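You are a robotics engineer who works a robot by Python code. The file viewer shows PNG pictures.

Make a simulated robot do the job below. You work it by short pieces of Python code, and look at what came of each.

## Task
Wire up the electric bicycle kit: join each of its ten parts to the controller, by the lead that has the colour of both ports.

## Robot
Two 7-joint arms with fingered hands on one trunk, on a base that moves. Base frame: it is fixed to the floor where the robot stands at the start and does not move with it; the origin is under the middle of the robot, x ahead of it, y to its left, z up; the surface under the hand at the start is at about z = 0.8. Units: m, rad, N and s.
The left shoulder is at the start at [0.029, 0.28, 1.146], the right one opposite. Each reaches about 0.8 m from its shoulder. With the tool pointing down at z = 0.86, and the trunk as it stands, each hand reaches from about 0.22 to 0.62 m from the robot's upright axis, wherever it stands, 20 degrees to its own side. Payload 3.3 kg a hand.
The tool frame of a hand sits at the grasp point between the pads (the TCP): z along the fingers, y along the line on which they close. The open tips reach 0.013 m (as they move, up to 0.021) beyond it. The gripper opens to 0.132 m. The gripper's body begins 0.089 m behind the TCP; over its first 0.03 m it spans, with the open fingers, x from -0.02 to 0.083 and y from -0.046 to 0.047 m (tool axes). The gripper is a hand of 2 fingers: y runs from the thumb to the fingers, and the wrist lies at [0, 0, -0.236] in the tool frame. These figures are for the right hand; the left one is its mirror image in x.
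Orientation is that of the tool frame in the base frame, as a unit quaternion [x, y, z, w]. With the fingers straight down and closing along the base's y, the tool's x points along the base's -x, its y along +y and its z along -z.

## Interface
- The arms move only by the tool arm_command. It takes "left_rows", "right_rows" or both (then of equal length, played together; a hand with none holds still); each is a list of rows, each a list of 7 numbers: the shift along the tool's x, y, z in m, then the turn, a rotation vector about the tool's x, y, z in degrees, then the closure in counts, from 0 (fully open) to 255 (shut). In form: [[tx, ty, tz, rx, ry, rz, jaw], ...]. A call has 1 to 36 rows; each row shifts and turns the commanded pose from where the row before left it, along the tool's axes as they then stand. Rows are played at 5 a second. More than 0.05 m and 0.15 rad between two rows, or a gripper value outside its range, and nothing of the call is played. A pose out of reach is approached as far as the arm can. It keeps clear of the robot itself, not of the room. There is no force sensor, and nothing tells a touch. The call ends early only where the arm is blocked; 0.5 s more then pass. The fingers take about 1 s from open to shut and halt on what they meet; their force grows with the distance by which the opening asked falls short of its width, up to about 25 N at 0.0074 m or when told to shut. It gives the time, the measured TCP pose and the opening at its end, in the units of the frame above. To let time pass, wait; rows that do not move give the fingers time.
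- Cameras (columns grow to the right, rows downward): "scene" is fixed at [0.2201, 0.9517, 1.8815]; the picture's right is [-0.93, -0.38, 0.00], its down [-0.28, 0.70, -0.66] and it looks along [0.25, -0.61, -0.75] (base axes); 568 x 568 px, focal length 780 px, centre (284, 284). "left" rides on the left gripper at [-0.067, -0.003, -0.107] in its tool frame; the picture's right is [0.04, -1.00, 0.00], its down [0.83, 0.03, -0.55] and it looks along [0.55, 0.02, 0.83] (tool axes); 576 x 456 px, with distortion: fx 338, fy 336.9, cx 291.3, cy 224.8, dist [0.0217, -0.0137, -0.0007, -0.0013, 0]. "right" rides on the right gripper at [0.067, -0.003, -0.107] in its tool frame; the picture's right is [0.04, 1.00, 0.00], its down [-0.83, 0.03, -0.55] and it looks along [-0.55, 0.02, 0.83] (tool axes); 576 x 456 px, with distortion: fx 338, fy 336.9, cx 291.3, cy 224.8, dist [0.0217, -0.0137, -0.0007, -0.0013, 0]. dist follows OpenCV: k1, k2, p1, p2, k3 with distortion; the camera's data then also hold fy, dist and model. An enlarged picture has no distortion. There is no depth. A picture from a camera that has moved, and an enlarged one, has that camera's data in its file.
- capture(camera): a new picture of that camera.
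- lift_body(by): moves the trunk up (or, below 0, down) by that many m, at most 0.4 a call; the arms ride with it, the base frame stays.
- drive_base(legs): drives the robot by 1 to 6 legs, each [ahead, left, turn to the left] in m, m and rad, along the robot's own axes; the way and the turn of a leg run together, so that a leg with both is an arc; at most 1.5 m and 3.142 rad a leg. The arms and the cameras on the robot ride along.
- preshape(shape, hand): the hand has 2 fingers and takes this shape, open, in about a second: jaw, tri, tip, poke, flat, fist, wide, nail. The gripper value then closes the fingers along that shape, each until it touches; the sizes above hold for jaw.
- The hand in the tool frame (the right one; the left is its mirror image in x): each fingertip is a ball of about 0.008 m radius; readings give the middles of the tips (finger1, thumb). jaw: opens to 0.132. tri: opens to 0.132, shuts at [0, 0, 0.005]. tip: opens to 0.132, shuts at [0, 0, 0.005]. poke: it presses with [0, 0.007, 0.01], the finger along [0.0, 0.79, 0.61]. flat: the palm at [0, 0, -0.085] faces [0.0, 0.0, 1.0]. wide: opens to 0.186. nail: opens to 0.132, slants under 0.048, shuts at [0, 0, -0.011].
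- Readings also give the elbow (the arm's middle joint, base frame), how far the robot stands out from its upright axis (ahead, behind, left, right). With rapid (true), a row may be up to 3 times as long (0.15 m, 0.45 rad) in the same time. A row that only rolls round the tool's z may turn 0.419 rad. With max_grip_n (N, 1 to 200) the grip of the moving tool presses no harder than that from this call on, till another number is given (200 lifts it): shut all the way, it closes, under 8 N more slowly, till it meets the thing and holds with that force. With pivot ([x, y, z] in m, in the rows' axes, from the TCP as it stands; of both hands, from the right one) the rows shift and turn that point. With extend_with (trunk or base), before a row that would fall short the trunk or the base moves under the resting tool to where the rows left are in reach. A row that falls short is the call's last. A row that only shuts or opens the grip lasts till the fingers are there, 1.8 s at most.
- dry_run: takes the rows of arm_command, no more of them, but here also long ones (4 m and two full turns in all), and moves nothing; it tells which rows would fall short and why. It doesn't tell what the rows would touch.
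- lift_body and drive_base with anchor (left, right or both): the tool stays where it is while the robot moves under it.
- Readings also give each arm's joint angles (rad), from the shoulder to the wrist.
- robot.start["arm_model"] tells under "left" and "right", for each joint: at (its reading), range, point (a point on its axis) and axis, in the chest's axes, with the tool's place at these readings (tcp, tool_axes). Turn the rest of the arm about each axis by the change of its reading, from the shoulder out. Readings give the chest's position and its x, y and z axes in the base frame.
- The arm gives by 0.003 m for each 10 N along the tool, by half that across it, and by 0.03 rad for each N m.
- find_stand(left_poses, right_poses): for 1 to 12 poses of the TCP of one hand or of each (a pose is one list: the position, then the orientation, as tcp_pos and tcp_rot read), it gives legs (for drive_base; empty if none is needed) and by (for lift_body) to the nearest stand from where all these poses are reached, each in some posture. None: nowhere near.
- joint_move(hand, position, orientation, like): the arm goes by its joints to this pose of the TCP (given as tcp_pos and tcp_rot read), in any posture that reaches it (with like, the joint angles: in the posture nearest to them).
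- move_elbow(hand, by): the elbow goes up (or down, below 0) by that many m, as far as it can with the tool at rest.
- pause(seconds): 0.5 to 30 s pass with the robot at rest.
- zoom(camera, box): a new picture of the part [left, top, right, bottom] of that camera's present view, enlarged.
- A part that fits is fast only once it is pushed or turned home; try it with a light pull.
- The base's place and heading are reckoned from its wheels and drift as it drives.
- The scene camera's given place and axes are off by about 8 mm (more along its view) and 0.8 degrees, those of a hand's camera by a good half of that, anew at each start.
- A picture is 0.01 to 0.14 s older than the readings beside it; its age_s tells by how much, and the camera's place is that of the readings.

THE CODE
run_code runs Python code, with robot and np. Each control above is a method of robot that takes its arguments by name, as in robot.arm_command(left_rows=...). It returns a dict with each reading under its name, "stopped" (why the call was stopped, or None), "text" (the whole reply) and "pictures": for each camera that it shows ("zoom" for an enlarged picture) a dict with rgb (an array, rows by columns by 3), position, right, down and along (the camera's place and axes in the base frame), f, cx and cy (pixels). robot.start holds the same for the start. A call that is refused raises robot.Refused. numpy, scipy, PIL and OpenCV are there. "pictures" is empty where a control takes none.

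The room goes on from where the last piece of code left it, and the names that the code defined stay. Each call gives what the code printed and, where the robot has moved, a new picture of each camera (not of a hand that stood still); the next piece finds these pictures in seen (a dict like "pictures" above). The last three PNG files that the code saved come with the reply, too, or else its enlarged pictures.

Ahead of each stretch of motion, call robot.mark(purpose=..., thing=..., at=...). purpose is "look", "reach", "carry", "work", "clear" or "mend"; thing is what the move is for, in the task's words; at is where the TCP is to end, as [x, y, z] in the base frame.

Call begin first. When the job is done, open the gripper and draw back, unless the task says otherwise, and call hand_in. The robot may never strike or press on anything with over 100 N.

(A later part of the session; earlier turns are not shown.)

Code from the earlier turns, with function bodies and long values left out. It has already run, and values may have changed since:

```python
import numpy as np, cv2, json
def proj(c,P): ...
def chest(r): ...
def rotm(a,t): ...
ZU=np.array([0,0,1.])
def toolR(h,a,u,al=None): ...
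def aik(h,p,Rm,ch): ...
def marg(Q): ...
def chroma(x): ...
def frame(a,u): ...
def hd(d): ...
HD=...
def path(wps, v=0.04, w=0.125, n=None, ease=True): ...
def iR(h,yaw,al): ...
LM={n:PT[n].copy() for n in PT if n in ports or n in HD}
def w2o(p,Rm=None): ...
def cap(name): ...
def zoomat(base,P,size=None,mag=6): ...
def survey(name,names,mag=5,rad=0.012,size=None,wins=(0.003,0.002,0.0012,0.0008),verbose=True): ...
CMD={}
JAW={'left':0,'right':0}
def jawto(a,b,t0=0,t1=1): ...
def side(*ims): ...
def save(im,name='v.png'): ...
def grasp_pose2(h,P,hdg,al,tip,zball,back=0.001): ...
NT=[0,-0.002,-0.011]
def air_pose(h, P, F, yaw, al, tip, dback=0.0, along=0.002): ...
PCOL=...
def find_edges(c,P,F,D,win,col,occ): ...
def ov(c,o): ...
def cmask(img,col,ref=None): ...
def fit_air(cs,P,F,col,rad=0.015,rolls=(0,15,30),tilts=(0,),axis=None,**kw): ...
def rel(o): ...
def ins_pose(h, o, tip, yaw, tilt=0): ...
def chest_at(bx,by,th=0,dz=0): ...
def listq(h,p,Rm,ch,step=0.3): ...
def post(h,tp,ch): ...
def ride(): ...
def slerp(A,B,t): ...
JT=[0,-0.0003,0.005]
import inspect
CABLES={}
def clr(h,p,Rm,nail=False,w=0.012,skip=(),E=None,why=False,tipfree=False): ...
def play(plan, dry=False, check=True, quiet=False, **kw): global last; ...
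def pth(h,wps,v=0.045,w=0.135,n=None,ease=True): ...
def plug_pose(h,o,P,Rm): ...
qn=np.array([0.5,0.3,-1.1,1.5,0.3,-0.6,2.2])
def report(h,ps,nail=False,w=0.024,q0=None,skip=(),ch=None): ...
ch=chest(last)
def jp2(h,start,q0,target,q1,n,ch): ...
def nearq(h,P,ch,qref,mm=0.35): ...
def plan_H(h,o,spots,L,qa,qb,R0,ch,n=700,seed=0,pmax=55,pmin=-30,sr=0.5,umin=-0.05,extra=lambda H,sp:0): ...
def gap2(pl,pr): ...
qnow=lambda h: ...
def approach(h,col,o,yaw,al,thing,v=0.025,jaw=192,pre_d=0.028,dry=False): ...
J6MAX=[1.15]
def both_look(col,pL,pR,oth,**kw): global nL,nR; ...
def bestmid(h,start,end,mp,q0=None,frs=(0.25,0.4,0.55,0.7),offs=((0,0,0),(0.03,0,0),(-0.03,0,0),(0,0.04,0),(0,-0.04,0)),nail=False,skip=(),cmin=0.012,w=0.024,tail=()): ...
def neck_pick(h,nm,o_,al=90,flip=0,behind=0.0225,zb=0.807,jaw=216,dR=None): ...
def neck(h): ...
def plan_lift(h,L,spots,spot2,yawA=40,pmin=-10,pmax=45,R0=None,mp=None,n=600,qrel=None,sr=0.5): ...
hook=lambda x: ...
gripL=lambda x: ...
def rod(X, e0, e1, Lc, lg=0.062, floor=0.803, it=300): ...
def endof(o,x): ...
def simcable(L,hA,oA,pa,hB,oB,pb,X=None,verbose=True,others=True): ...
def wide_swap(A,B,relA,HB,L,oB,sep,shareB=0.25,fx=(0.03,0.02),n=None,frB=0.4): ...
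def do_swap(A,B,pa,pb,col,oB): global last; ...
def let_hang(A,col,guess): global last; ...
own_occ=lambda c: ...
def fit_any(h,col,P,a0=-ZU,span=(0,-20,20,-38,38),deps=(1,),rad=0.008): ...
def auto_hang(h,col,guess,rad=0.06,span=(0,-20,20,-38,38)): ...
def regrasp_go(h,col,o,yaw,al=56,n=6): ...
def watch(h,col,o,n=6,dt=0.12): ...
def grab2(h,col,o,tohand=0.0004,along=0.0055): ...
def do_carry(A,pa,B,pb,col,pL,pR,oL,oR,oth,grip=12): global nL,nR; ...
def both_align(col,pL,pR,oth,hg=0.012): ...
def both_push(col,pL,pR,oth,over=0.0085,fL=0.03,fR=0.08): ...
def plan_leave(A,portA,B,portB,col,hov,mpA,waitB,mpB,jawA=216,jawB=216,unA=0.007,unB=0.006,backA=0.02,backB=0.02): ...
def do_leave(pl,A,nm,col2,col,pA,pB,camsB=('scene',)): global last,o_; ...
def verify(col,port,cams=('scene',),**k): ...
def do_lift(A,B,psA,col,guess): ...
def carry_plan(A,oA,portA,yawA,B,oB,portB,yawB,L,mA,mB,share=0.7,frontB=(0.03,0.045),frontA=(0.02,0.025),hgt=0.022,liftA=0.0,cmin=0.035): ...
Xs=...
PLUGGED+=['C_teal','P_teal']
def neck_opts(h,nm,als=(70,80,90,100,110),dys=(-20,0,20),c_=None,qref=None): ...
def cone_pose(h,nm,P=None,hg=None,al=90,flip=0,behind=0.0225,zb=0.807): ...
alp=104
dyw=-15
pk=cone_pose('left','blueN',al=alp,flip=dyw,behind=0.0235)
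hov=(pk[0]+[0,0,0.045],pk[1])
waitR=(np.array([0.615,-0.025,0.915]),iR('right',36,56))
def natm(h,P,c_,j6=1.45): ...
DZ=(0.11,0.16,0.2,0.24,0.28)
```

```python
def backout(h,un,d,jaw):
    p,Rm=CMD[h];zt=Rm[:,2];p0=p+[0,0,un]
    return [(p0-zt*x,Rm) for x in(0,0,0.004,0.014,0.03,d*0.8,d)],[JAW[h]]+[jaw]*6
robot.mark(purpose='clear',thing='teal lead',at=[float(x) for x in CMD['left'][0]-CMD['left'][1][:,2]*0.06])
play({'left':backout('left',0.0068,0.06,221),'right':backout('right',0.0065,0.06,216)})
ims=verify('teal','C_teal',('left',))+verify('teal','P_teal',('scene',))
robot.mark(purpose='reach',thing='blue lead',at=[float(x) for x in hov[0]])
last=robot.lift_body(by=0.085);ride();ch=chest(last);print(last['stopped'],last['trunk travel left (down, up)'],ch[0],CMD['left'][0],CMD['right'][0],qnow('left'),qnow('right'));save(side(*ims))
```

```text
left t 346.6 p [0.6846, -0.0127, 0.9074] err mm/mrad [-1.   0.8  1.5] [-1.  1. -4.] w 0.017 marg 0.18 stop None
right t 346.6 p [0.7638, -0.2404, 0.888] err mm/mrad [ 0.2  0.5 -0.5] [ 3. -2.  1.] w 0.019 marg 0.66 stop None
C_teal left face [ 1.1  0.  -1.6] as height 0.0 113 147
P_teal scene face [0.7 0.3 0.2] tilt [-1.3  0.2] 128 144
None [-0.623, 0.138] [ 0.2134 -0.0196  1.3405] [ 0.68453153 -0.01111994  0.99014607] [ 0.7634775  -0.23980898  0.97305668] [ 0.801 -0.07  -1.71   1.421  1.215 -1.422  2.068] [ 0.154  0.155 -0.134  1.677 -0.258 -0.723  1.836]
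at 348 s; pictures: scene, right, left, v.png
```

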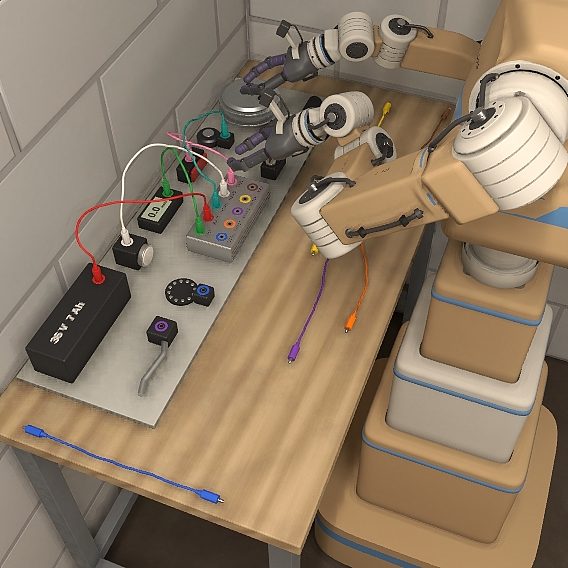

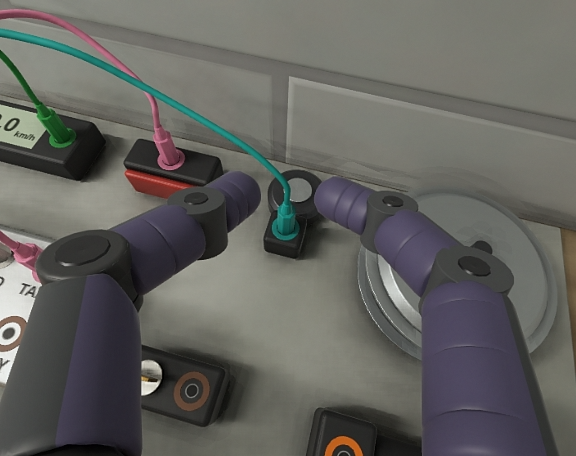

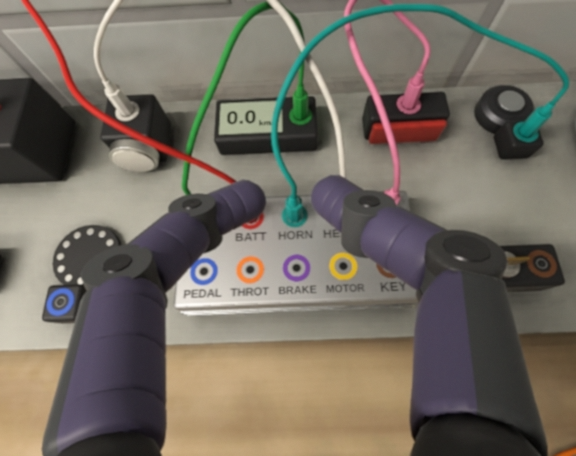

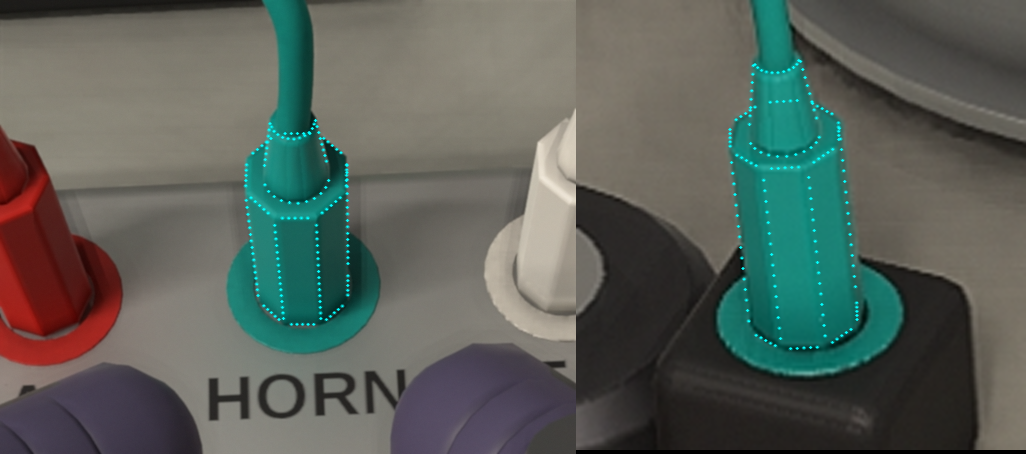

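```python
alp=100;dyw=-12;pk=cone_pose('left','blueN',al=alp,flip=dyw,behind=0.0235);hov=(pk[0]+[0,0,0.045],pk[1])
qo=np.array([0.8,0.8,-1.0,1.6,-1,-0.4,2.5]);q1=nearq('left',hov,ch,qo,0.45);print(q1)
for nn in(2,3):
    wp=jp2('left',CMD['left'],qnow('left'),hov,q1[0],nn,ch);print([w[0].round(3).tolist() for w in wp],[w[1][:,2].round(2).tolist() for w in wp]);ps=pth('left',wp,v=0.04,w=0.12);report('left',ps)
    for k in(0.5,1):
        w2_=[(w[0]+k*((1-t)*CMD['left'][0]+t*hov[0]+[0.04*np.sin(np.pi*t),0,0]-w[0]),w[1]) for w,t in zip(wp,np.linspace(0,1,nn+1)[1:])];ps=pth('left',w2_,v=0.04,w=0.12);report('left',ps)
waitR=(np.array([0.625,-0.02,0.915]),iR('right',38,56));pr=pth('right',[bestmid('right',CMD['right'],waitR,[0.68,-0.14,0.945]),waitR],v=0.025,w=0.1);report('right',pr)
```

```text
(array([ 1.27502838,  0.22808694,  2.10143722,  1.27460446,  1.08456   ,
       -0.3252641 , -1.76019336]), 0.38151999999999964)
[[0.803, 0.556, 1.254], [0.536, 0.513, 0.841]] [[0.63, 0.65, -0.41], [0.17, -0.04, -0.98]]
left 30 rows, margin 0.18 at 7 clear (28.2, 'table') at 29 end [ 0.28  0.1   0.87  1.43  0.12 -1.61  0.37]
left 22 rows, margin -2.00 at 13 clear (28.2, 'table') at 21 end [ 0.28  0.1   0.89  1.44  0.   -1.61  0.47]
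left 20 rows, margin -2.00 at 12 clear (28.2, 'table') at 19 end [ 0.16  0.92 -0.08  1.22 -1.25 -0.54  2.51]
[[0.868, 0.329, 1.252], [0.675, 0.69, 1.144], [0.536, 0.513, 0.841]] [[0.84, 0.43, -0.34], [0.37, 0.68, -0.64], [0.17, -0.04, -0.98]]
left 35 rows, margin 0.34 at 0 clear (18.0, 'back') at 12 end [ 0.28  0.1   0.93  1.43 -0.16 -1.61  0.59]
left 25 rows, margin 0.30 at 6 clear (28.2, 'table') at 24 end [ 0.29  0.1   0.82  1.42  0.32 -1.6   0.22]
left 21 rows, margin 0.10 at 5 clear (28.2, 'table') at 20 end [ 0.28  0.1   0.92  1.43 -0.12 -1.61  0.56]
right mid [ 0.71  -0.14   0.945] margin 0.49 clear 39
right 12 rows, margin 0.45 at 4 clear (39.6, 'cab_pink') at 5 end [ 0.07  0.15 -0.73  1.7  -0.04 -0.68  1.76]
at 348 s; pictures: none, as the robot has not moved
```

```python
listq('left',*pk,ch,step=0.45)
J6MAX[0]=1.45
for al_,dy_ in((100,-12),(104,-18)):
    pk=cone_pose('left','blueN',al=al_,flip=dy_,behind=0.0235);hov=(pk[0]+[0,0,0.045],pk[1])
    for yw,fr in((0,0.4),(25,0.4),(40,0.45)):
        m_=(np.array([0.63,0.27,0.94]),rotm(ZU,-np.radians(yw))@slerp(CMD['left'][1],hov[1],fr));ps=pth('left',[m_,hov],v=0.04,w=0.12);q_=report('left',ps+[pk]);play({'left':(ps,None)},dry=True)
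J6MAX[0]=1.15
```

```text
[ 1.33  0.99 -2.56  1.25 -0.2   0.12 -2.88] 0.01 [0.39 0.49 1.28]
   [ 0.8   1.12 -1.55  1.18 -0.64 -0.02  2.96] 0.04 [0.34 0.51 1.24]
   [ 0.53  1.09 -1.07  1.14 -0.8  -0.13  2.78] 0.22 [0.32 0.51 1.21]
   [ 0.31  0.98 -0.56  1.09 -0.96 -0.3   2.55] 0.45 [0.3  0.49 1.18]
   [ 0.16  0.74  0.08  1.02 -1.12 -0.68  2.18] 0.34 [0.29 0.46 1.14]
   [ 0.17  0.47  0.62  1.04 -1.08 -1.11  1.72] 0.38 [0.29 0.41 1.1 ]
   [ 0.22  0.27  0.87  1.14 -0.8  -1.34  1.26] 0.66 [0.3  0.36 1.08]
   [ 0.34  0.09  0.9   1.23  0.36 -1.42  0.11] 0.49 [0.34 0.31 1.08]
   [ 0.28  0.12  0.92  1.25 -0.12 -1.43  0.56] 0.52 [0.32 0.32 1.07]
   [ 0.47  0.08  0.95  1.14  0.8  -1.34 -0.36] 0.48 [0.37 0.31 1.09]
   [ 0.66  0.09  1.2   1.04  1.08 -1.11 -0.83] 0.38 [0.41 0.31 1.12]
   [ 0.94  0.15  1.71  1.02  1.12 -0.68 -1.29] 0.34 [0.45 0.33 1.17]
   [ 1.17  0.28  2.2   1.09  0.96 -0.3  -1.66] 0.36 [0.47 0.36 1.22]
left 17 rows, margin 0.03 at 9 clear (-16.8, 'table') at 16 end [ 0.25  0.15  0.93  1.23 -0.36 -1.42  0.78]
16 rows; ["left hand would fall short: row 10, 11, 12, 13, 14, 15, 16 (row 10: the arm would meet the robot's body; short by 0.028 m and 0.035 rad; another posture of the arm reaches the last pose; with extend_with the robot looks for a place from which the rows are in reach)"]
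left 17 rows, margin -2.00 at 3 clear (-16.8, 'table') at 16 end [ 0.26  0.94 -0.43  1.07 -1.   -0.36  2.49]
16 rows; ok
left 19 rows, margin -2.00 at 4 clear (-16.8, 'table') at 18 end [ 0.26  0.94 -0.43  1.07 -1.   -0.36  2.49]
18 rows; ok
left 17 rows, margin -2.00 at 6 clear (-16.5, 'table') at 16 end [ 0.25  0.21  1.02  1.17 -0.72 -1.36  0.94]
16 rows; ok
left 17 rows, margin -2.00 at 3 clear (-16.5, 'table') at 16 end [ 0.21  0.98 -0.45  1.1  -0.92 -0.26  2.39]
16 rows; ok
left 19 rows, margin -2.00 at 4 clear (-16.5, 'table') at 18 end [ 0.24  1.02 -0.56  1.12 -0.88 -0.21  2.45]
18 rows; ok
at 348 s; pictures: scene
```

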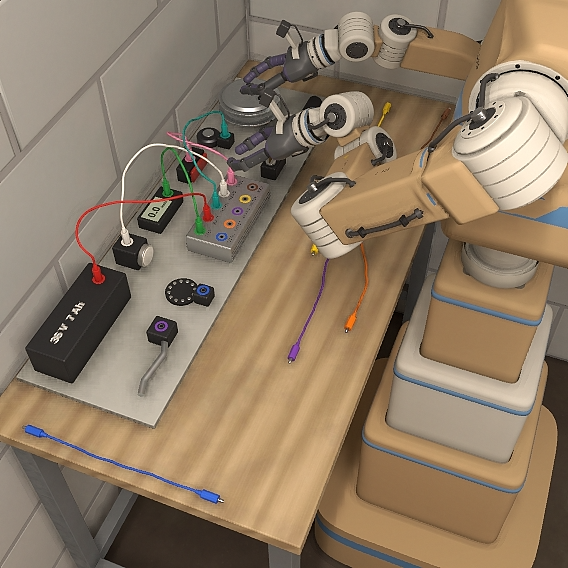

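```python
alp=100;dyw=-12;pk=cone_pose('left','blueN',al=alp,flip=dyw,behind=0.0235);hov=(pk[0]+[0,0,0.045],pk[1])
m_=(np.array([0.63,0.27,0.94]),rotm(ZU,-np.radians(28))@slerp(CMD['left'][1],hov[1],0.4));ps=pth('left',[m_,hov],v=0.038,w=0.11)
pr=[CMD['right']]*3+pth('right',[(np.array([0.70,-0.14,0.945]),slerp(CMD['right'][1],waitR[1],0.5)),waitR],n=len(ps)-3);print(gap2(ps,pr))
robot.mark(purpose='reach',thing='blue lead',at=[float(x) for x in hov[0]])
play({'left':(ps,None),'right':(pr,jawto(216,192,0.3,0.7))});last=robot.preshape(shape='nail',hand='left');JAW['left']=0
o_=survey('left',['blueN'],size=0.06);print(qnow('left'))
```

```text
154
left t 352.8 p [0.5373, 0.5107, 0.8426] err mm/mrad [ 1.5 -1.9  1.4] [ 1.  1. -0.] w 0.0169 marg 0.21 stop None
right t 352.8 p [0.6238, -0.0211, 0.9124] err mm/mrad [-1.2 -1.1 -2.6] [-8.  0. -3.] w 0.0316 marg 0.39 stop None
left blueN [ 0.6  0.2 -0.1] 107 0.04 180.0
[ 0.159  0.92  -0.084  1.251 -1.255 -0.55   2.545]
at 354 s; pictures: scene, right, left, 1569_zoom.png
```

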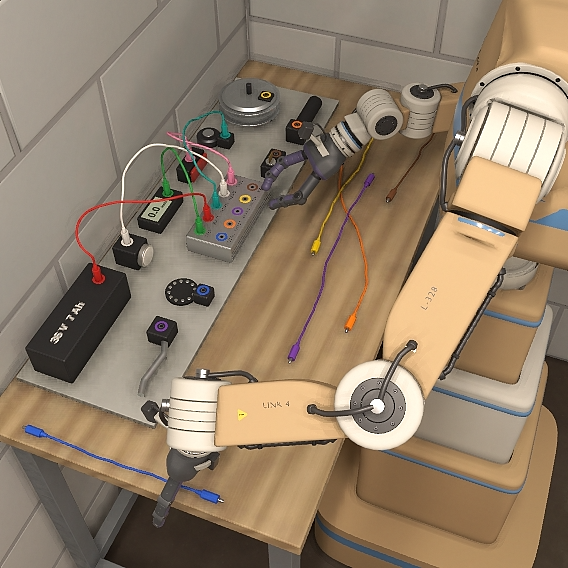

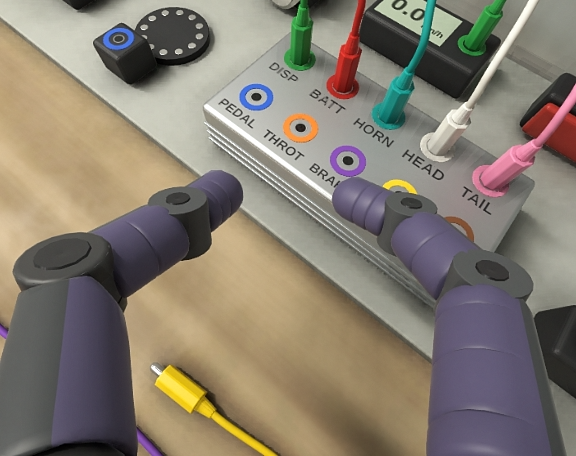

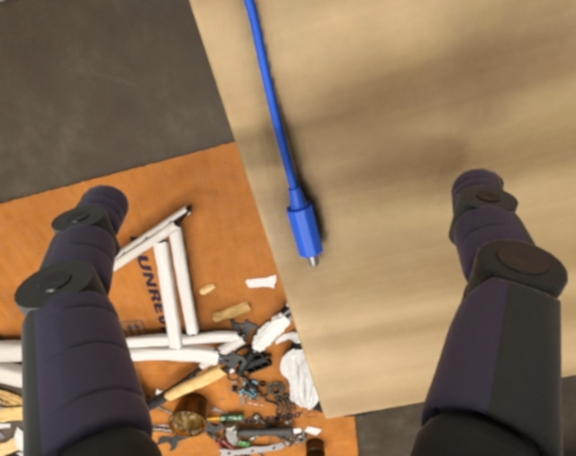

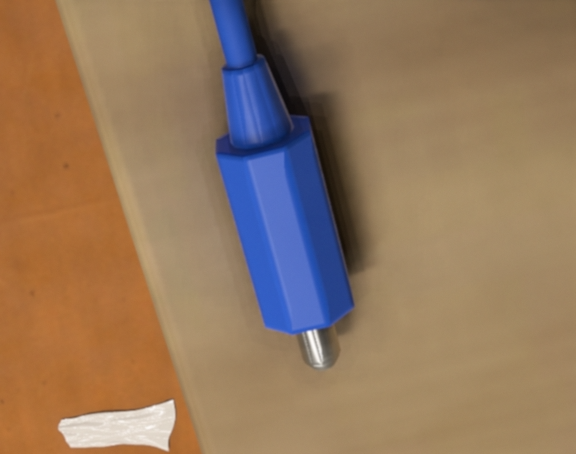

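```python
neck_pick('left','blueN',o_,al=alp,flip=dyw,behind=0.023,jaw=220,zb=0.8073)
oV=neck('left');pk=CMD['left'];lift=[(pk[0]+[0,0,d_],pk[1]) for d_ in(0.0012,0.002,0.006,0.014)];up=(pk[0]+[0,0,0.035],pk[1])
relA=plug_pose('left',oV,[0.61,0.16,0.885],iR('left',40,70));qrel=nearq('left',relA,ch,qn,0.5)[0]
H,spot1,qH=plan_H('left',oV,([0.59,0.07,0.875],[0.61,0.11,0.876]),0.305,qnow('left'),qrel,iR('left',50,75),ch,pmin=-20,pmax=25,n=700,sr=0.5)
for mp in([0.63,0.47,1.07],):
    m_=bestmid('left',up,H,mp,nail=True,offs=((0,0,0),(0.03,0,0),(0,-0.02,0)));psA=lift+path([lift[-1],up,m_,H],0.033,0.11);report('left',psA[4:],nail=True);play({'left':(psA,None)},dry=True)
print([(x[1]@oV['Ft'][:,0]).round(2).tolist() for x in psA[::4]])
```

```text
left t 356.4 p [0.5374, 0.5128, 0.7968] err mm/mrad [1.8 0.  0.3] [ 0. -3. -3.] w 0.0111 marg 0.38 stop None
H [0.61  0.056 1.129] z [ 0.99 -0.11  0.04] a [-0.08 -0.92 -0.38] spot [0.61  0.11  0.875] [-0.26 -0.04 -0.89  2.12  0.72 -0.11  2.31] m 0.36
left mid [0.63 0.45 1.07] margin 0.00 clear 100
left 24 rows, margin 0.00 at 13 clear (26.2, 'table') at 0 end [-0.5  -0.32 -0.57  2.12  0.24 -0.05  2.19]
28 rows; ["left hand would fall short: row 24 (row 24: the arm would meet the robot's body; short by 0.03 m and 0.087 rad; another posture of the arm reaches the last pose; with extend_with the robot looks for a place from which the rows are in reach)"]
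[[-0.96, 0.2, -0.17], [-0.96, 0.2, -0.17], [-0.91, 0.16, -0.39], [-0.73, 0.0, -0.68], [-0.52, -0.29, -0.8], [-0.35, -0.61, -0.71], [-0.18, -0.83, -0.52]]
at 357 s; pictures: scene, left, v.png
```

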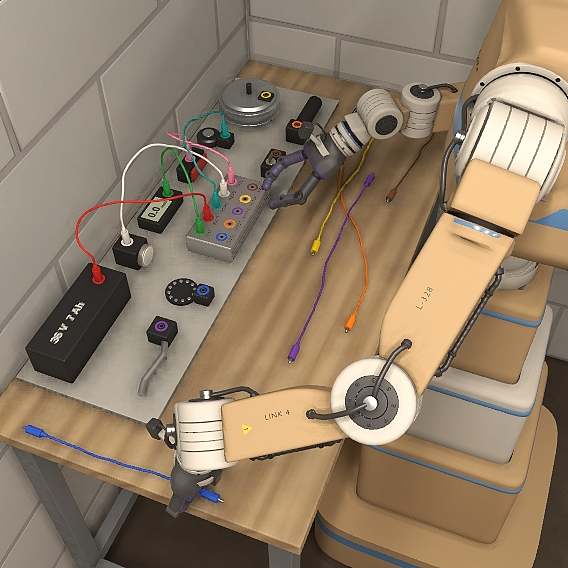

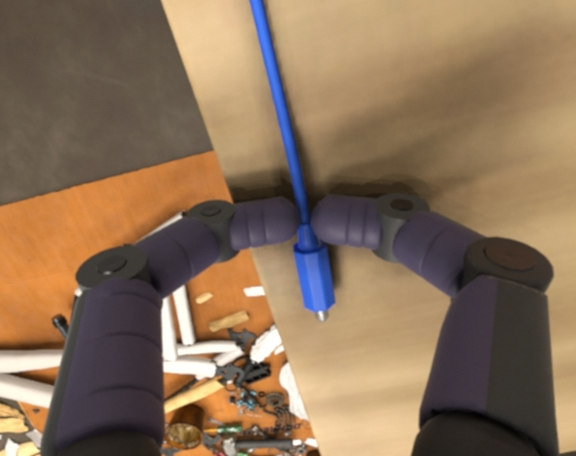

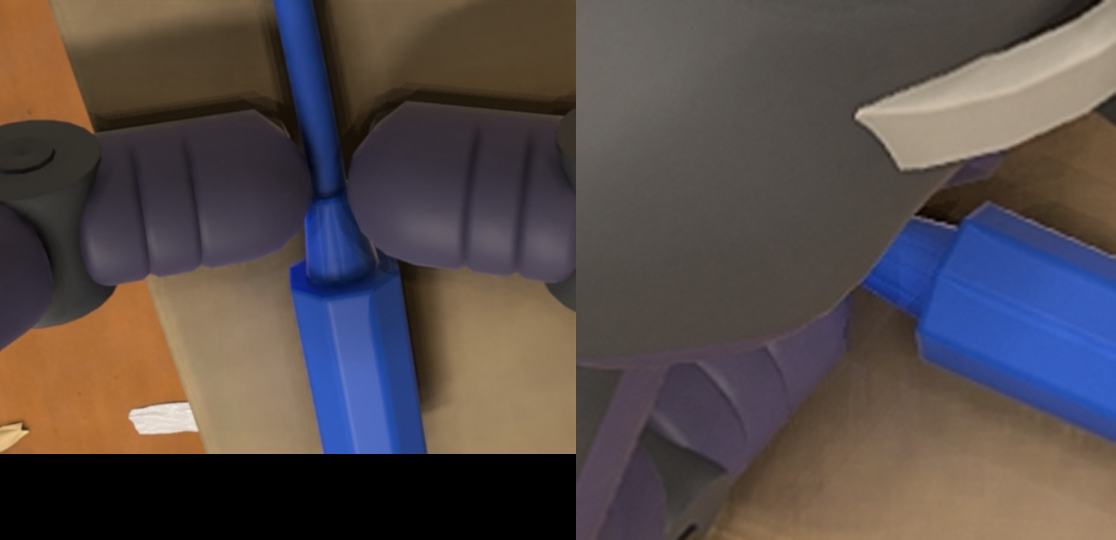

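```python
Rh=toolR('left',[0.7,0.29,-0.65],[-0.39,0.92,0.0],np.radians(90))
H,spot1,qH=plan_H('left',oV,([0.59,0.07,0.875],[0.61,0.11,0.876]),0.305,np.array([0.7,0.8,-1.0,1.9,-0.3,-0.1,2.1]),qrel,Rh,ch,pmin=10,pmax=45,n=400,sr=0.2)
m_=bestmid('left',up,H,[0.63,0.47,1.07],nail=True,offs=((0,0,0),(0.03,0,0),(0,-0.02,0)));psA=lift+path([lift[-1],up,m_,H],0.033,0.11);report('left',psA[4:],nail=True);play({'left':(psA,None)},dry=True)
print([(x[0].round(2).tolist(),(x[1]@oV['Ft'][:,0]).round(1).tolist()) for x in psA[4::3]])
```

```text
H [0.65  0.118 1.117] z [ 0.55 -0.79 -0.25] a [ 0.46  0.54 -0.71] spot [0.608 0.074 0.876] [ 0.64  1.06 -1.01  2.06 -0.2  -0.03  1.88] m 0.45
left mid [0.63 0.45 1.07] margin 0.30 clear 83
left 25 rows, margin 0.22 at 1 clear (26.3, 'table') at 0 end [ 0.29  0.79 -0.39  2.04 -0.64 -0.08  1.74]
29 rows; ok
[([0.54, 0.51, 0.82], [-1.0, 0.2, -0.2]), ([0.55, 0.51, 0.92], [-0.9, 0.3, -0.3]), ([0.58, 0.5, 0.98], [-0.7, 0.5, -0.5]), ([0.6, 0.48, 1.02], [-0.4, 0.6, -0.7]), ([0.62, 0.46, 1.06], [-0.1, 0.7, -0.7]), ([0.64, 0.39, 1.09], [0.1, 0.6, -0.8]), ([0.65, 0.29, 1.11], [0.3, 0.6, -0.7]), ([0.65, 0.2, 1.12], [0.4, 0.6, -0.7]), ([0.65, 0.12, 1.12], [0.5, 0.5, -0.7])]
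at 357 s; pictures: scene
```

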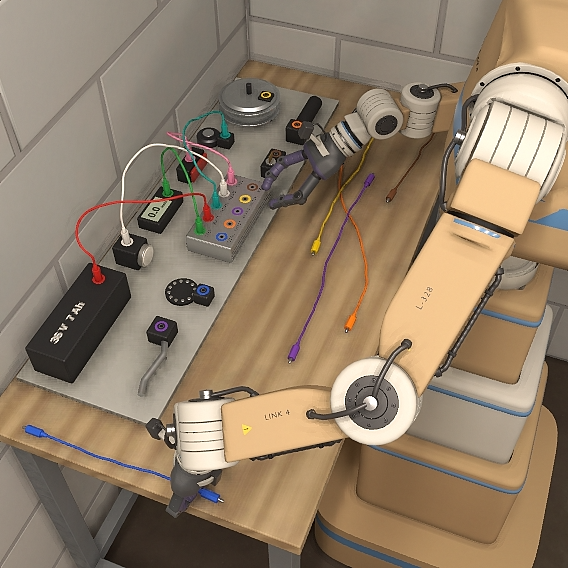

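```python
m_=(np.array([0.615,0.475,1.11]),m_[1]);psA=lift+path([lift[-1],up,m_,(H[0]+[0,0,0.003],H[1])],0.033,0.11);report('left',psA[4:],nail=True)
oB=do_lift('left','right',psA,'blue',spot1+[0.005,0,0])
```

```text
left 26 rows, margin 0.18 at 2 clear (26.4, 'table') at 0 end [ 0.32  0.83 -0.44  2.05 -0.6  -0.08  1.76]
left t 363.3 p [0.6502, 0.1177, 1.1246] err mm/mrad [ 0.2 -0.5  4.2] [ 1. -1. -1.] w 0.0001 marg 0.45 stop None
   [0.6442 0.0638 0.8758] [ 1.7 -1.5] 117 169
   [0.6442 0.0638 0.8758] [ 1.7 -1.4] 116 168
   [0.6442 0.0638 0.8758] [ 1.7 -1.3] 116 168
along 34.3 tohand -63.4 side -59.5 mm; alpha 55.2 sidetilt 1.9 roll -2.4; n 130/169 rms 0.08
at 367 s; pictures: scene, left, v.png
```

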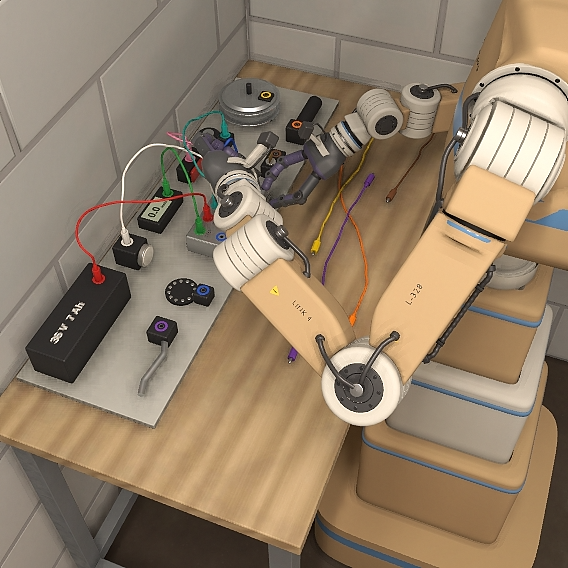

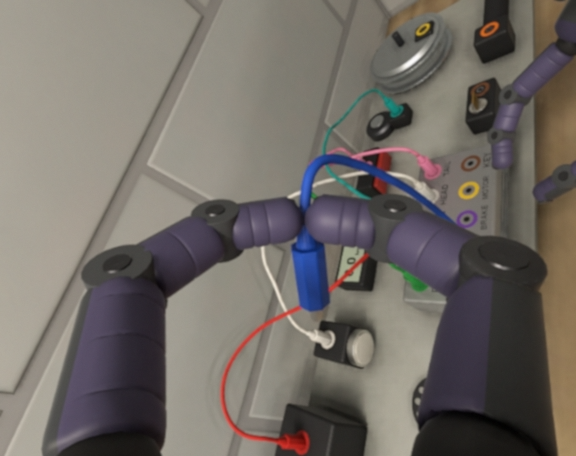

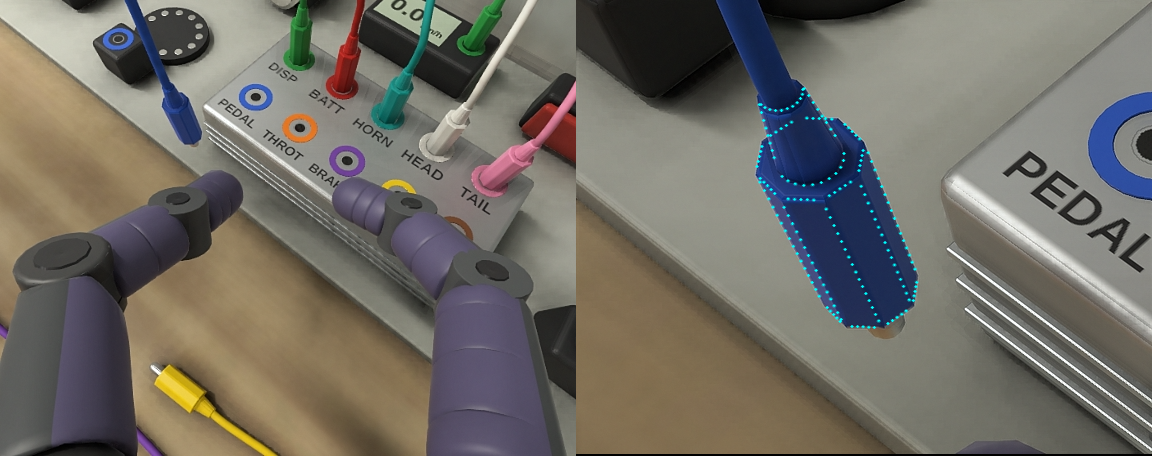

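```python
oB=approach('right','blue',oB,36,55,'blue lead',v=0.025)
```

```text
right 6 rows, margin 0.28 at 4 clear (23.9, 'ctl') at 5 end [ 0.18 -0.12 -0.86  1.3   0.2  -0.55  1.61]
right t 369.1 p [0.64, 0.0627, 0.884] err mm/mrad [ 0.8 -0.3 -0.1] [ 2. -3. -1.] w 0.0316 marg 0.30 stop None
[0.6396 0.0684 0.8746] tilt [-10.   -7.4] along 7.0 tohand -0.3 side -7.2 mm; alpha 68.2 sidetilt -2.1 roll 4.9; n 45/83 rms 0.13 [83]
[0.6408 0.0692 0.8755] tilt [-0.2 -0.3] along 5.9 tohand -0.2 side -7.2 mm; alpha 55.9 sidetilt -2.0 roll 6.8; n 86/112 rms 0.10 [112]
at 369 s; pictures: scene, right, v.png
```

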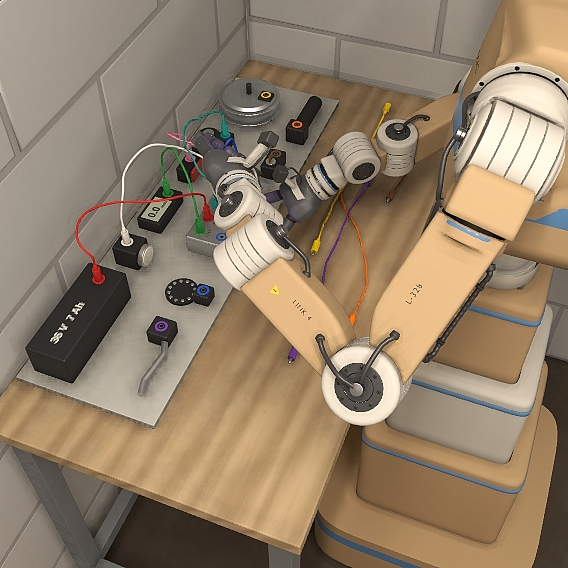

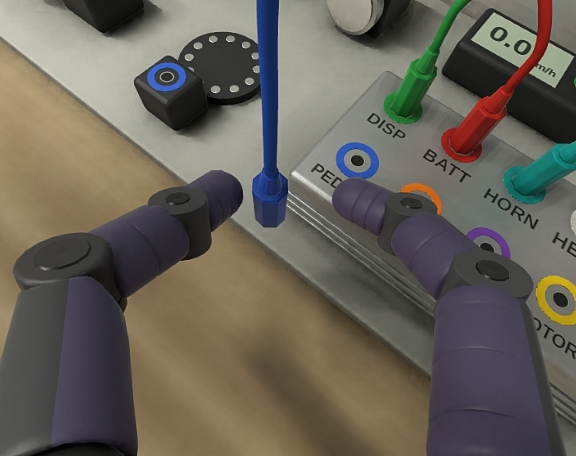

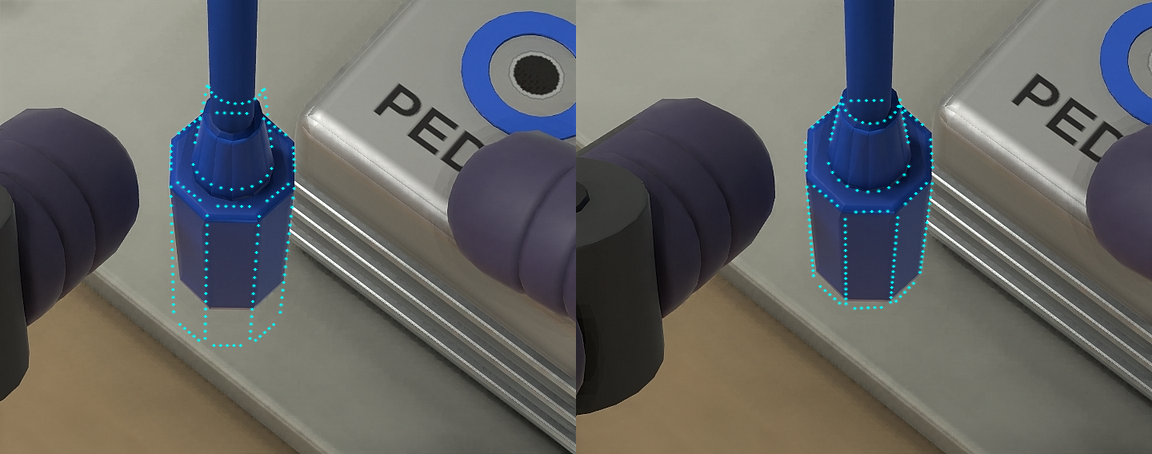

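```python
src_=inspect.getsource(find_edges).replace("<0.22)","<GATE.get(col,0.22))").replace("<0.25)","<GATE.get(col,0.22)+0.03)").replace("if np.linalg.norm(cm-chroma(PCOL[col]))>0.15:","if np.linalg.norm(cm-chroma(PCOL[col]))>max(0.15,GATE.get(col,0)*0.9):");exec(src_);GATE={'blue':0.3,'teal':0.26,'purple':0.24}
oB=fit_any('right','blue',oB['P'],span=(0,-8,8));save(side(oB['im']))
```

```text
[0.6412 0.0692 0.8944] [ 9.3 10.2] 55 95
   [0.6451 0.0732 0.8758] [ 9.2 10.2] 51 116
   [0.6409 0.071  0.8899] [19.9  5.3] 49 101
along -12.1 tohand -3.2 side -6.2 mm; alpha 42.1 sidetilt -4.6 roll 8.5; n 62/95 rms 0.12
at 369 s; pictures: v.png
```

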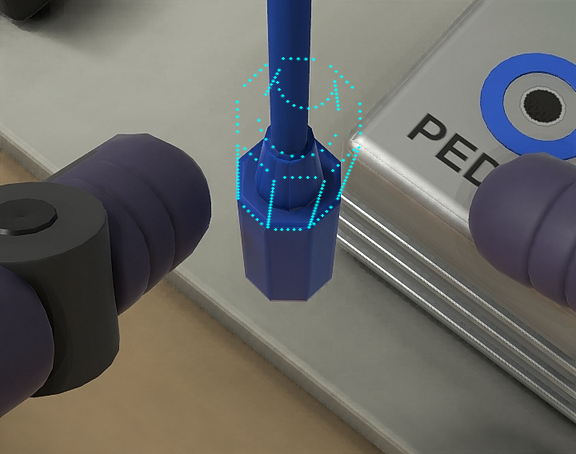

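```python
c=zoomat(cap('right'),np.array([0.6408,0.0692,0.8755]),size=0.05);Rm=CMD['right'][1];res=[]
for t in(0,-4,4):
    for dz in(0,0.002):
        o=fit_air([c],np.array([0.6408,0.0692,0.8755+dz]),rotm(Rm[:,1],np.radians(t))@frame(-ZU,-Rm[:,2]),'blue',rad=0,rolls=(0,10),occ=own_occ(c));o['c']=c;res.append(o);print(round(o['score']),rel(o))
oB=max(res,key=lambda o:o['score']);u,v=proj(c,oB['P']);print(c['rgb'][int(v)+40,int(u)],c['rgb'][int(v)-40,int(u)],chroma(c['rgb'][int(v)+40,int(u)].astype(float)),chroma(np.array(PCOL['blue'],float)));save(side(ov(c,oB),(cmask(c['rgb'],'blue')[...,None]*np.ones(3)*255).astype(np.uint8)))
```

```text
97 along 6.5 tohand -0.7 side -7.0 mm; alpha 53.3 sidetilt -1.3 roll 2.6; n 111/142 rms 0.11
95 along 6.5 tohand -0.7 side -7.0 mm; alpha 53.3 sidetilt -1.3 roll 2.5; n 109/142 rms 0.11
98 along 6.5 tohand -0.7 side -7.0 mm; alpha 53.3 sidetilt -1.3 roll 2.7; n 112/143 rms 0.11
93 along 6.5 tohand -0.7 side -7.0 mm; alpha 53.3 sidetilt -1.4 roll 2.7; n 108/143 rms 0.11
96 along 6.5 tohand -0.7 side -7.0 mm; alpha 53.3 sidetilt -1.3 roll 2.6; n 110/143 rms 0.11
95 along 6.5 tohand -0.7 side -7.0 mm; alpha 53.3 sidetilt -1.3 roll 2.5; n 109/142 rms 0.11
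[51 55 82] [30 48 99] [0.46647035 0.50039547 0.72939001] [0.21313818 0.40887733 0.8873508 ]
at 369 s; pictures: v.png
```

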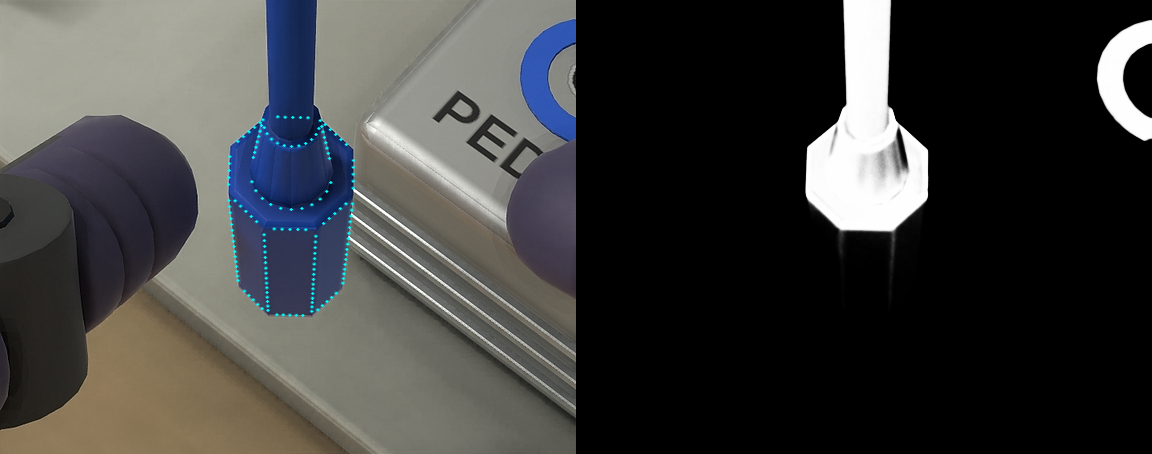

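```python
PCOL['blue']=(42,56,106)
oB=grab2('right','blue',oB,tohand=0.0002);save(side(ov(oB['c'],oB)))
hvR=ins_pose('right',oB,LM['C_blue']+[0,0,0.022],32);qhv=nearq('right',hvR,ch,qnow('right'))[0]
HB,spot2,qB=plan_H('right',oB,([0.59,0.09,0.875],[0.61,0.15,0.876]),0.305,qnow('right'),qhv,iR('right',50,65),ch,pmax=62,pmin=35,n=900,sr=0.35,umin=0.1)
relA=plug_pose('left',neck('left'),spot2+[0,0,0.012],iR('left',40,72));print(relA[0],post('left',relA,ch))
pa,pb,Xs=wide_swap('left','right',relA,HB,0.305,oB,0.19,fx=(0.0,0.0))
```

```text
sway 0.0 mm; along 4.7 tohand -1.6 side -2.2 mm; alpha 53.1 sidetilt -1.6 roll 4.3; n 102/146 rms 0.10
right t 372.1 p [0.637, 0.0698, 0.8798] err mm/mrad [ 0.3 -0.8 -3.3] [-7. -4.  1.] w 0.0081 marg 0.28 stop None
right along 2.5 tohand 0.6 side -0.0 mm; alpha 52.7 sidetilt -2.4 roll 2.4; n 98/128 rms 0.09
H [0.676 0.133 1.111] z [ 0.57  0.69 -0.46] a [ 0.75 -0.16 -0.64] spot [0.607 0.15  0.876] [ 1.    0.05 -1.23  1.58 -0.44 -0.77  1.7 ] m 0.45
[0.61533919 0.14358939 0.90739016] 0.75 [-0.19  0.34 -0.16  1.63 -0.52  0.01  1.74] elbow [0.2  0.35 1.07]
left 13 rows, margin 0.49 at 0 clear (70.2, 'bl') at 12 end [-0.2   0.25 -0.04  1.61 -0.64 -0.04  1.66]
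right 13 rows, margin 0.36 at 0 clear (33.3, 'ctl') at 0 end [ 0.99  0.06 -1.23  1.58 -0.44 -0.77  1.69]
gap 103 dist [0.23, 0.2, 0.18, 0.18, 0.17, 0.19, 0.21]
13 rows; ok
  cable: {'left cam': (65, 13), 'right cam': (16, 2), 'slack': (0, 0)}
at 372 s; pictures: scene, right, v.png
```

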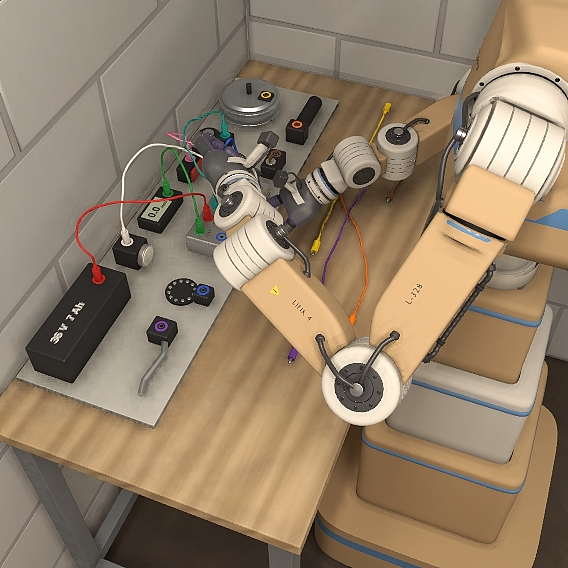

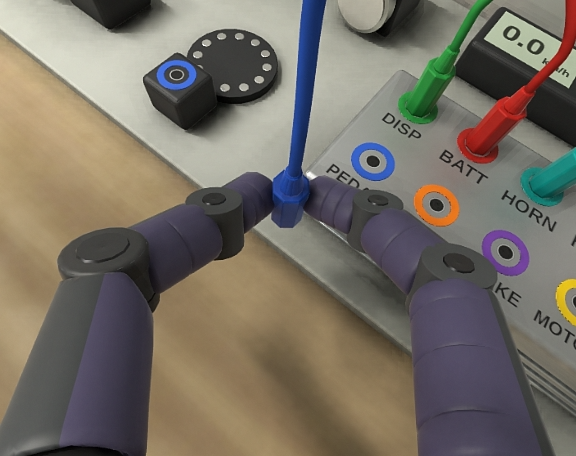

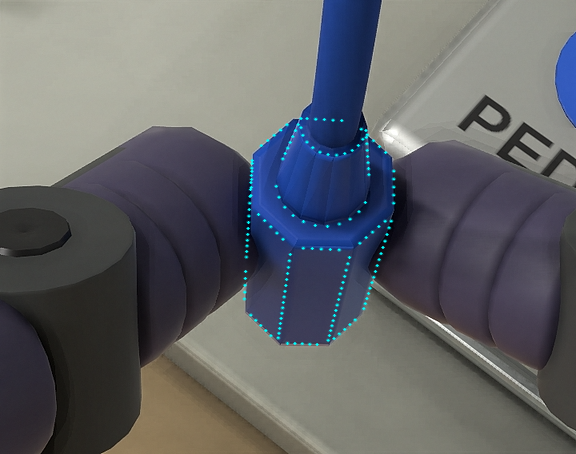

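```python
pa,pb,Xs=wide_swap('left','right',relA,HB,0.305,oB,0.195,fx=(0.025,-0.005))
oB=do_swap('left','right',pa,pb,'blue',oB)
```

```text
left 13 rows, margin 0.50 at 0 clear (70.2, 'bl') at 12 end [-0.2   0.28 -0.08  1.62 -0.6  -0.02  1.69]
right 13 rows, margin 0.35 at 5 clear (33.6, 'ctl') at 0 end [ 0.99  0.06 -1.23  1.58 -0.44 -0.77  1.69]
gap 104 dist [0.23, 0.2, 0.19, 0.19, 0.17, 0.18, 0.21]
13 rows; ok
  cable: {'left cam': (64, 13), 'right cam': (19, 1), 'slack': (0, 0)}
left t 375.4 p [0.6172, 0.142, 0.9098] err mm/mrad [ 1.9 -1.6  2.4] [-5. -6. -5.] w 0.0001 marg 0.72 stop None
right t 375.4 p [0.675, 0.1337, 1.109] err mm/mrad [-1.   1.1 -1.8] [-2. -1.  2.] w 0.0086 marg 0.35 stop None
right along 2.9 tohand 0.6 side 0.4 mm; alpha 53.5 sidetilt -1.7 roll 3.5; n 90/123 rms 0.11
at 375 s; pictures: scene, right, left, v.png
```

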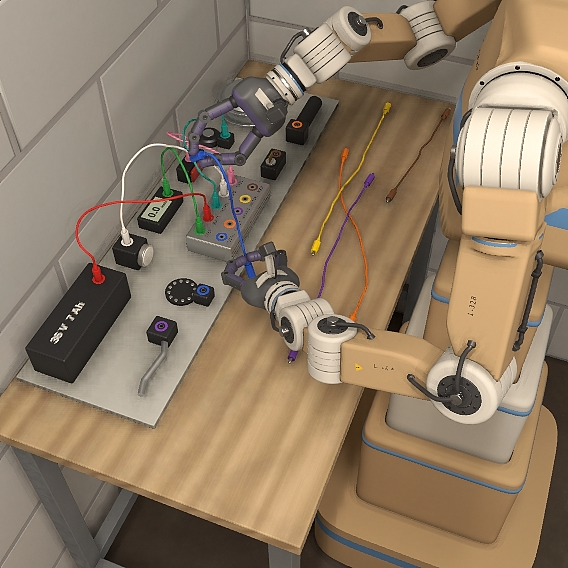

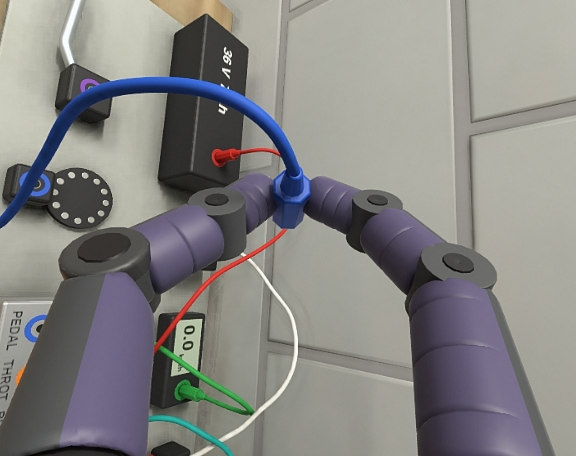

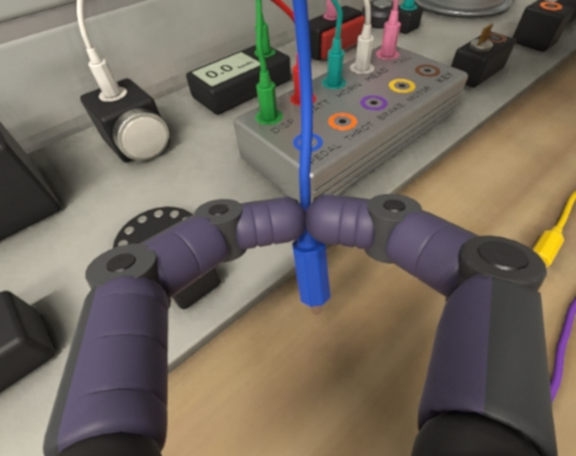

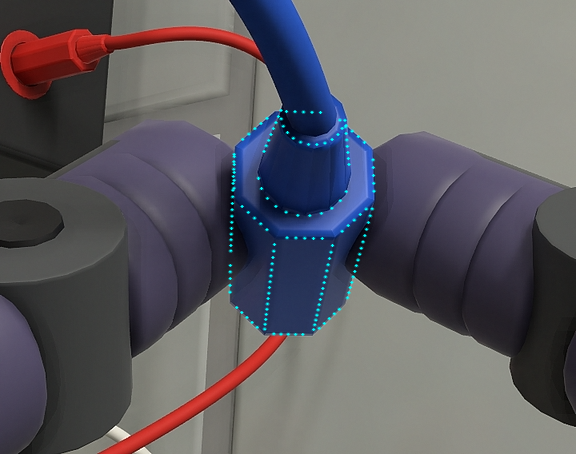

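```python
oA=let_hang('left','blue',spot2+[0.01,0.01,0.003])
for yw in(5,25,45):
    g=air_pose('left',oA['P'],oA['F'],yw,55,JT,dback=0.0,along=0.0055);print(yw,g[0].round(3),g[1][:,2].round(2),post('left',g,ch),clr('left',*g,w=0.04,why=True))
```

```text
[0.6235 0.1594 0.8726] [18.7 -1.7] 89 129
   [0.6231 0.1604 0.8712] [12.7  5.5] 69 112
   [0.6132 0.164  0.891 ] [26. -2.] 46 77
along 32.7 tohand 21.8 side 17.5 mm; alpha 57.4 sidetilt 10.6 roll -9.3; n 101/129 rms 0.09
5 [0.615 0.162 0.879] [ 0.95 -0.15 -0.28] 0.32 [-0.37 -0.08 -0.12  1.59 -0.04  0.06  1.41] elbow [0.15 0.23 1.06] (45.1, 'bl')
25 [0.615 0.162 0.879] [ 0.95 -0.15 -0.28] 0.32 [-0.37 -0.08 -0.12  1.59 -0.04  0.06  1.41] elbow [0.15 0.23 1.06] (45.1, 'bl')
45 [0.617 0.165 0.88 ] [ 0.63 -0.68 -0.37] 0.82 [-0.06  0.47 -0.22  1.45 -0.64  0.11  1.5 ] elbow [0.24 0.39 1.08] (41.2, 'bl')
at 383 s; pictures: scene, left, v.png
```

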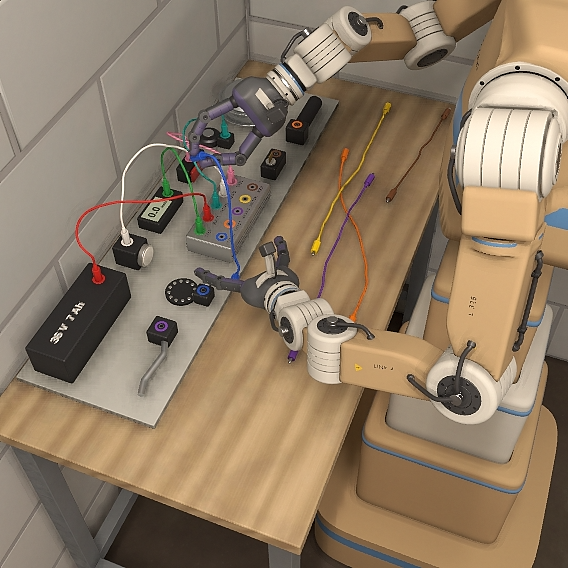

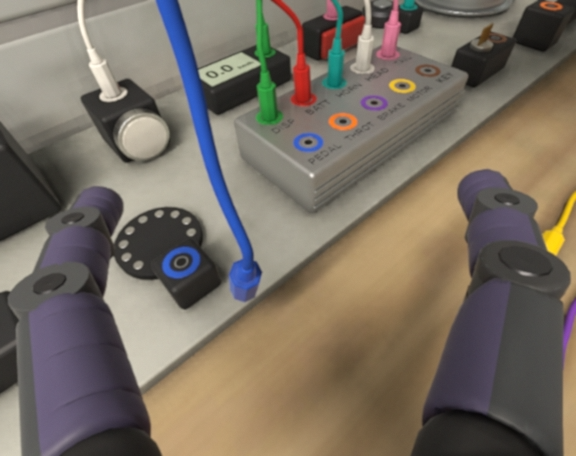

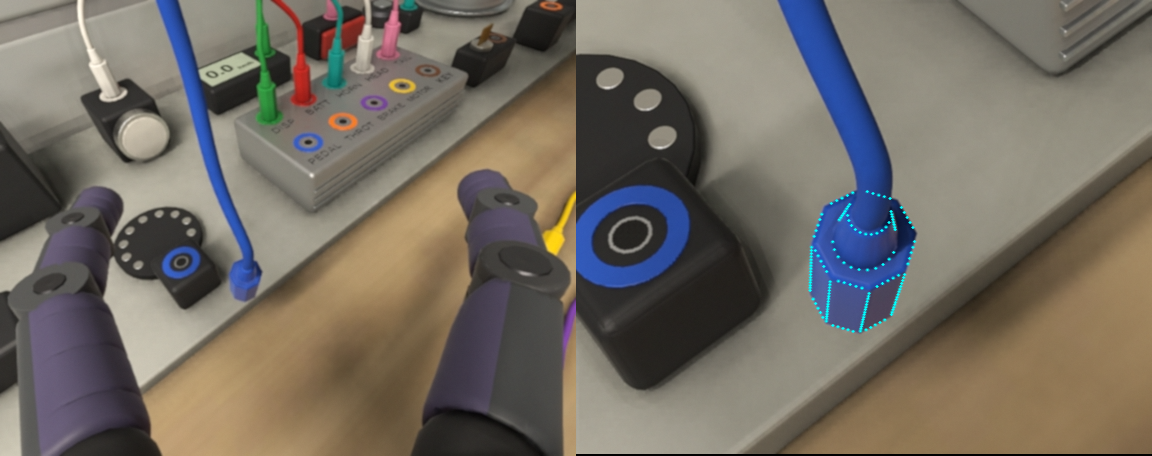

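```python
oA=regrasp_go('left','blue',oA,45,al=55)
```

```text
left 6 rows, margin 0.73 at 0 clear (41.1, 'bl') at 5 end [-0.04  0.51 -0.31  1.45 -0.56  0.13  1.55]
left t 384.7 p [0.6183, 0.1618, 0.8814] err mm/mrad [ 1.3 -3.1  1.7] [-2. -2. -4.] w 0.0479 marg 0.84 stop None
[0.6225 0.1648 0.8717] tilt [17.6 -0.9] along 5.5 tohand 6.2 side 2.0 mm; alpha 56.4 sidetilt -0.1 roll -1.1; n 106/147 rms 0.10 [147]
[0.6225 0.1648 0.8717] tilt [17.6 -1. ] along 5.5 tohand 6.2 side 2.0 mm; alpha 56.3 sidetilt -0.2 roll -1.1; n 104/147 rms 0.10 [147]
at 385 s; pictures: scene, left, v.png
```

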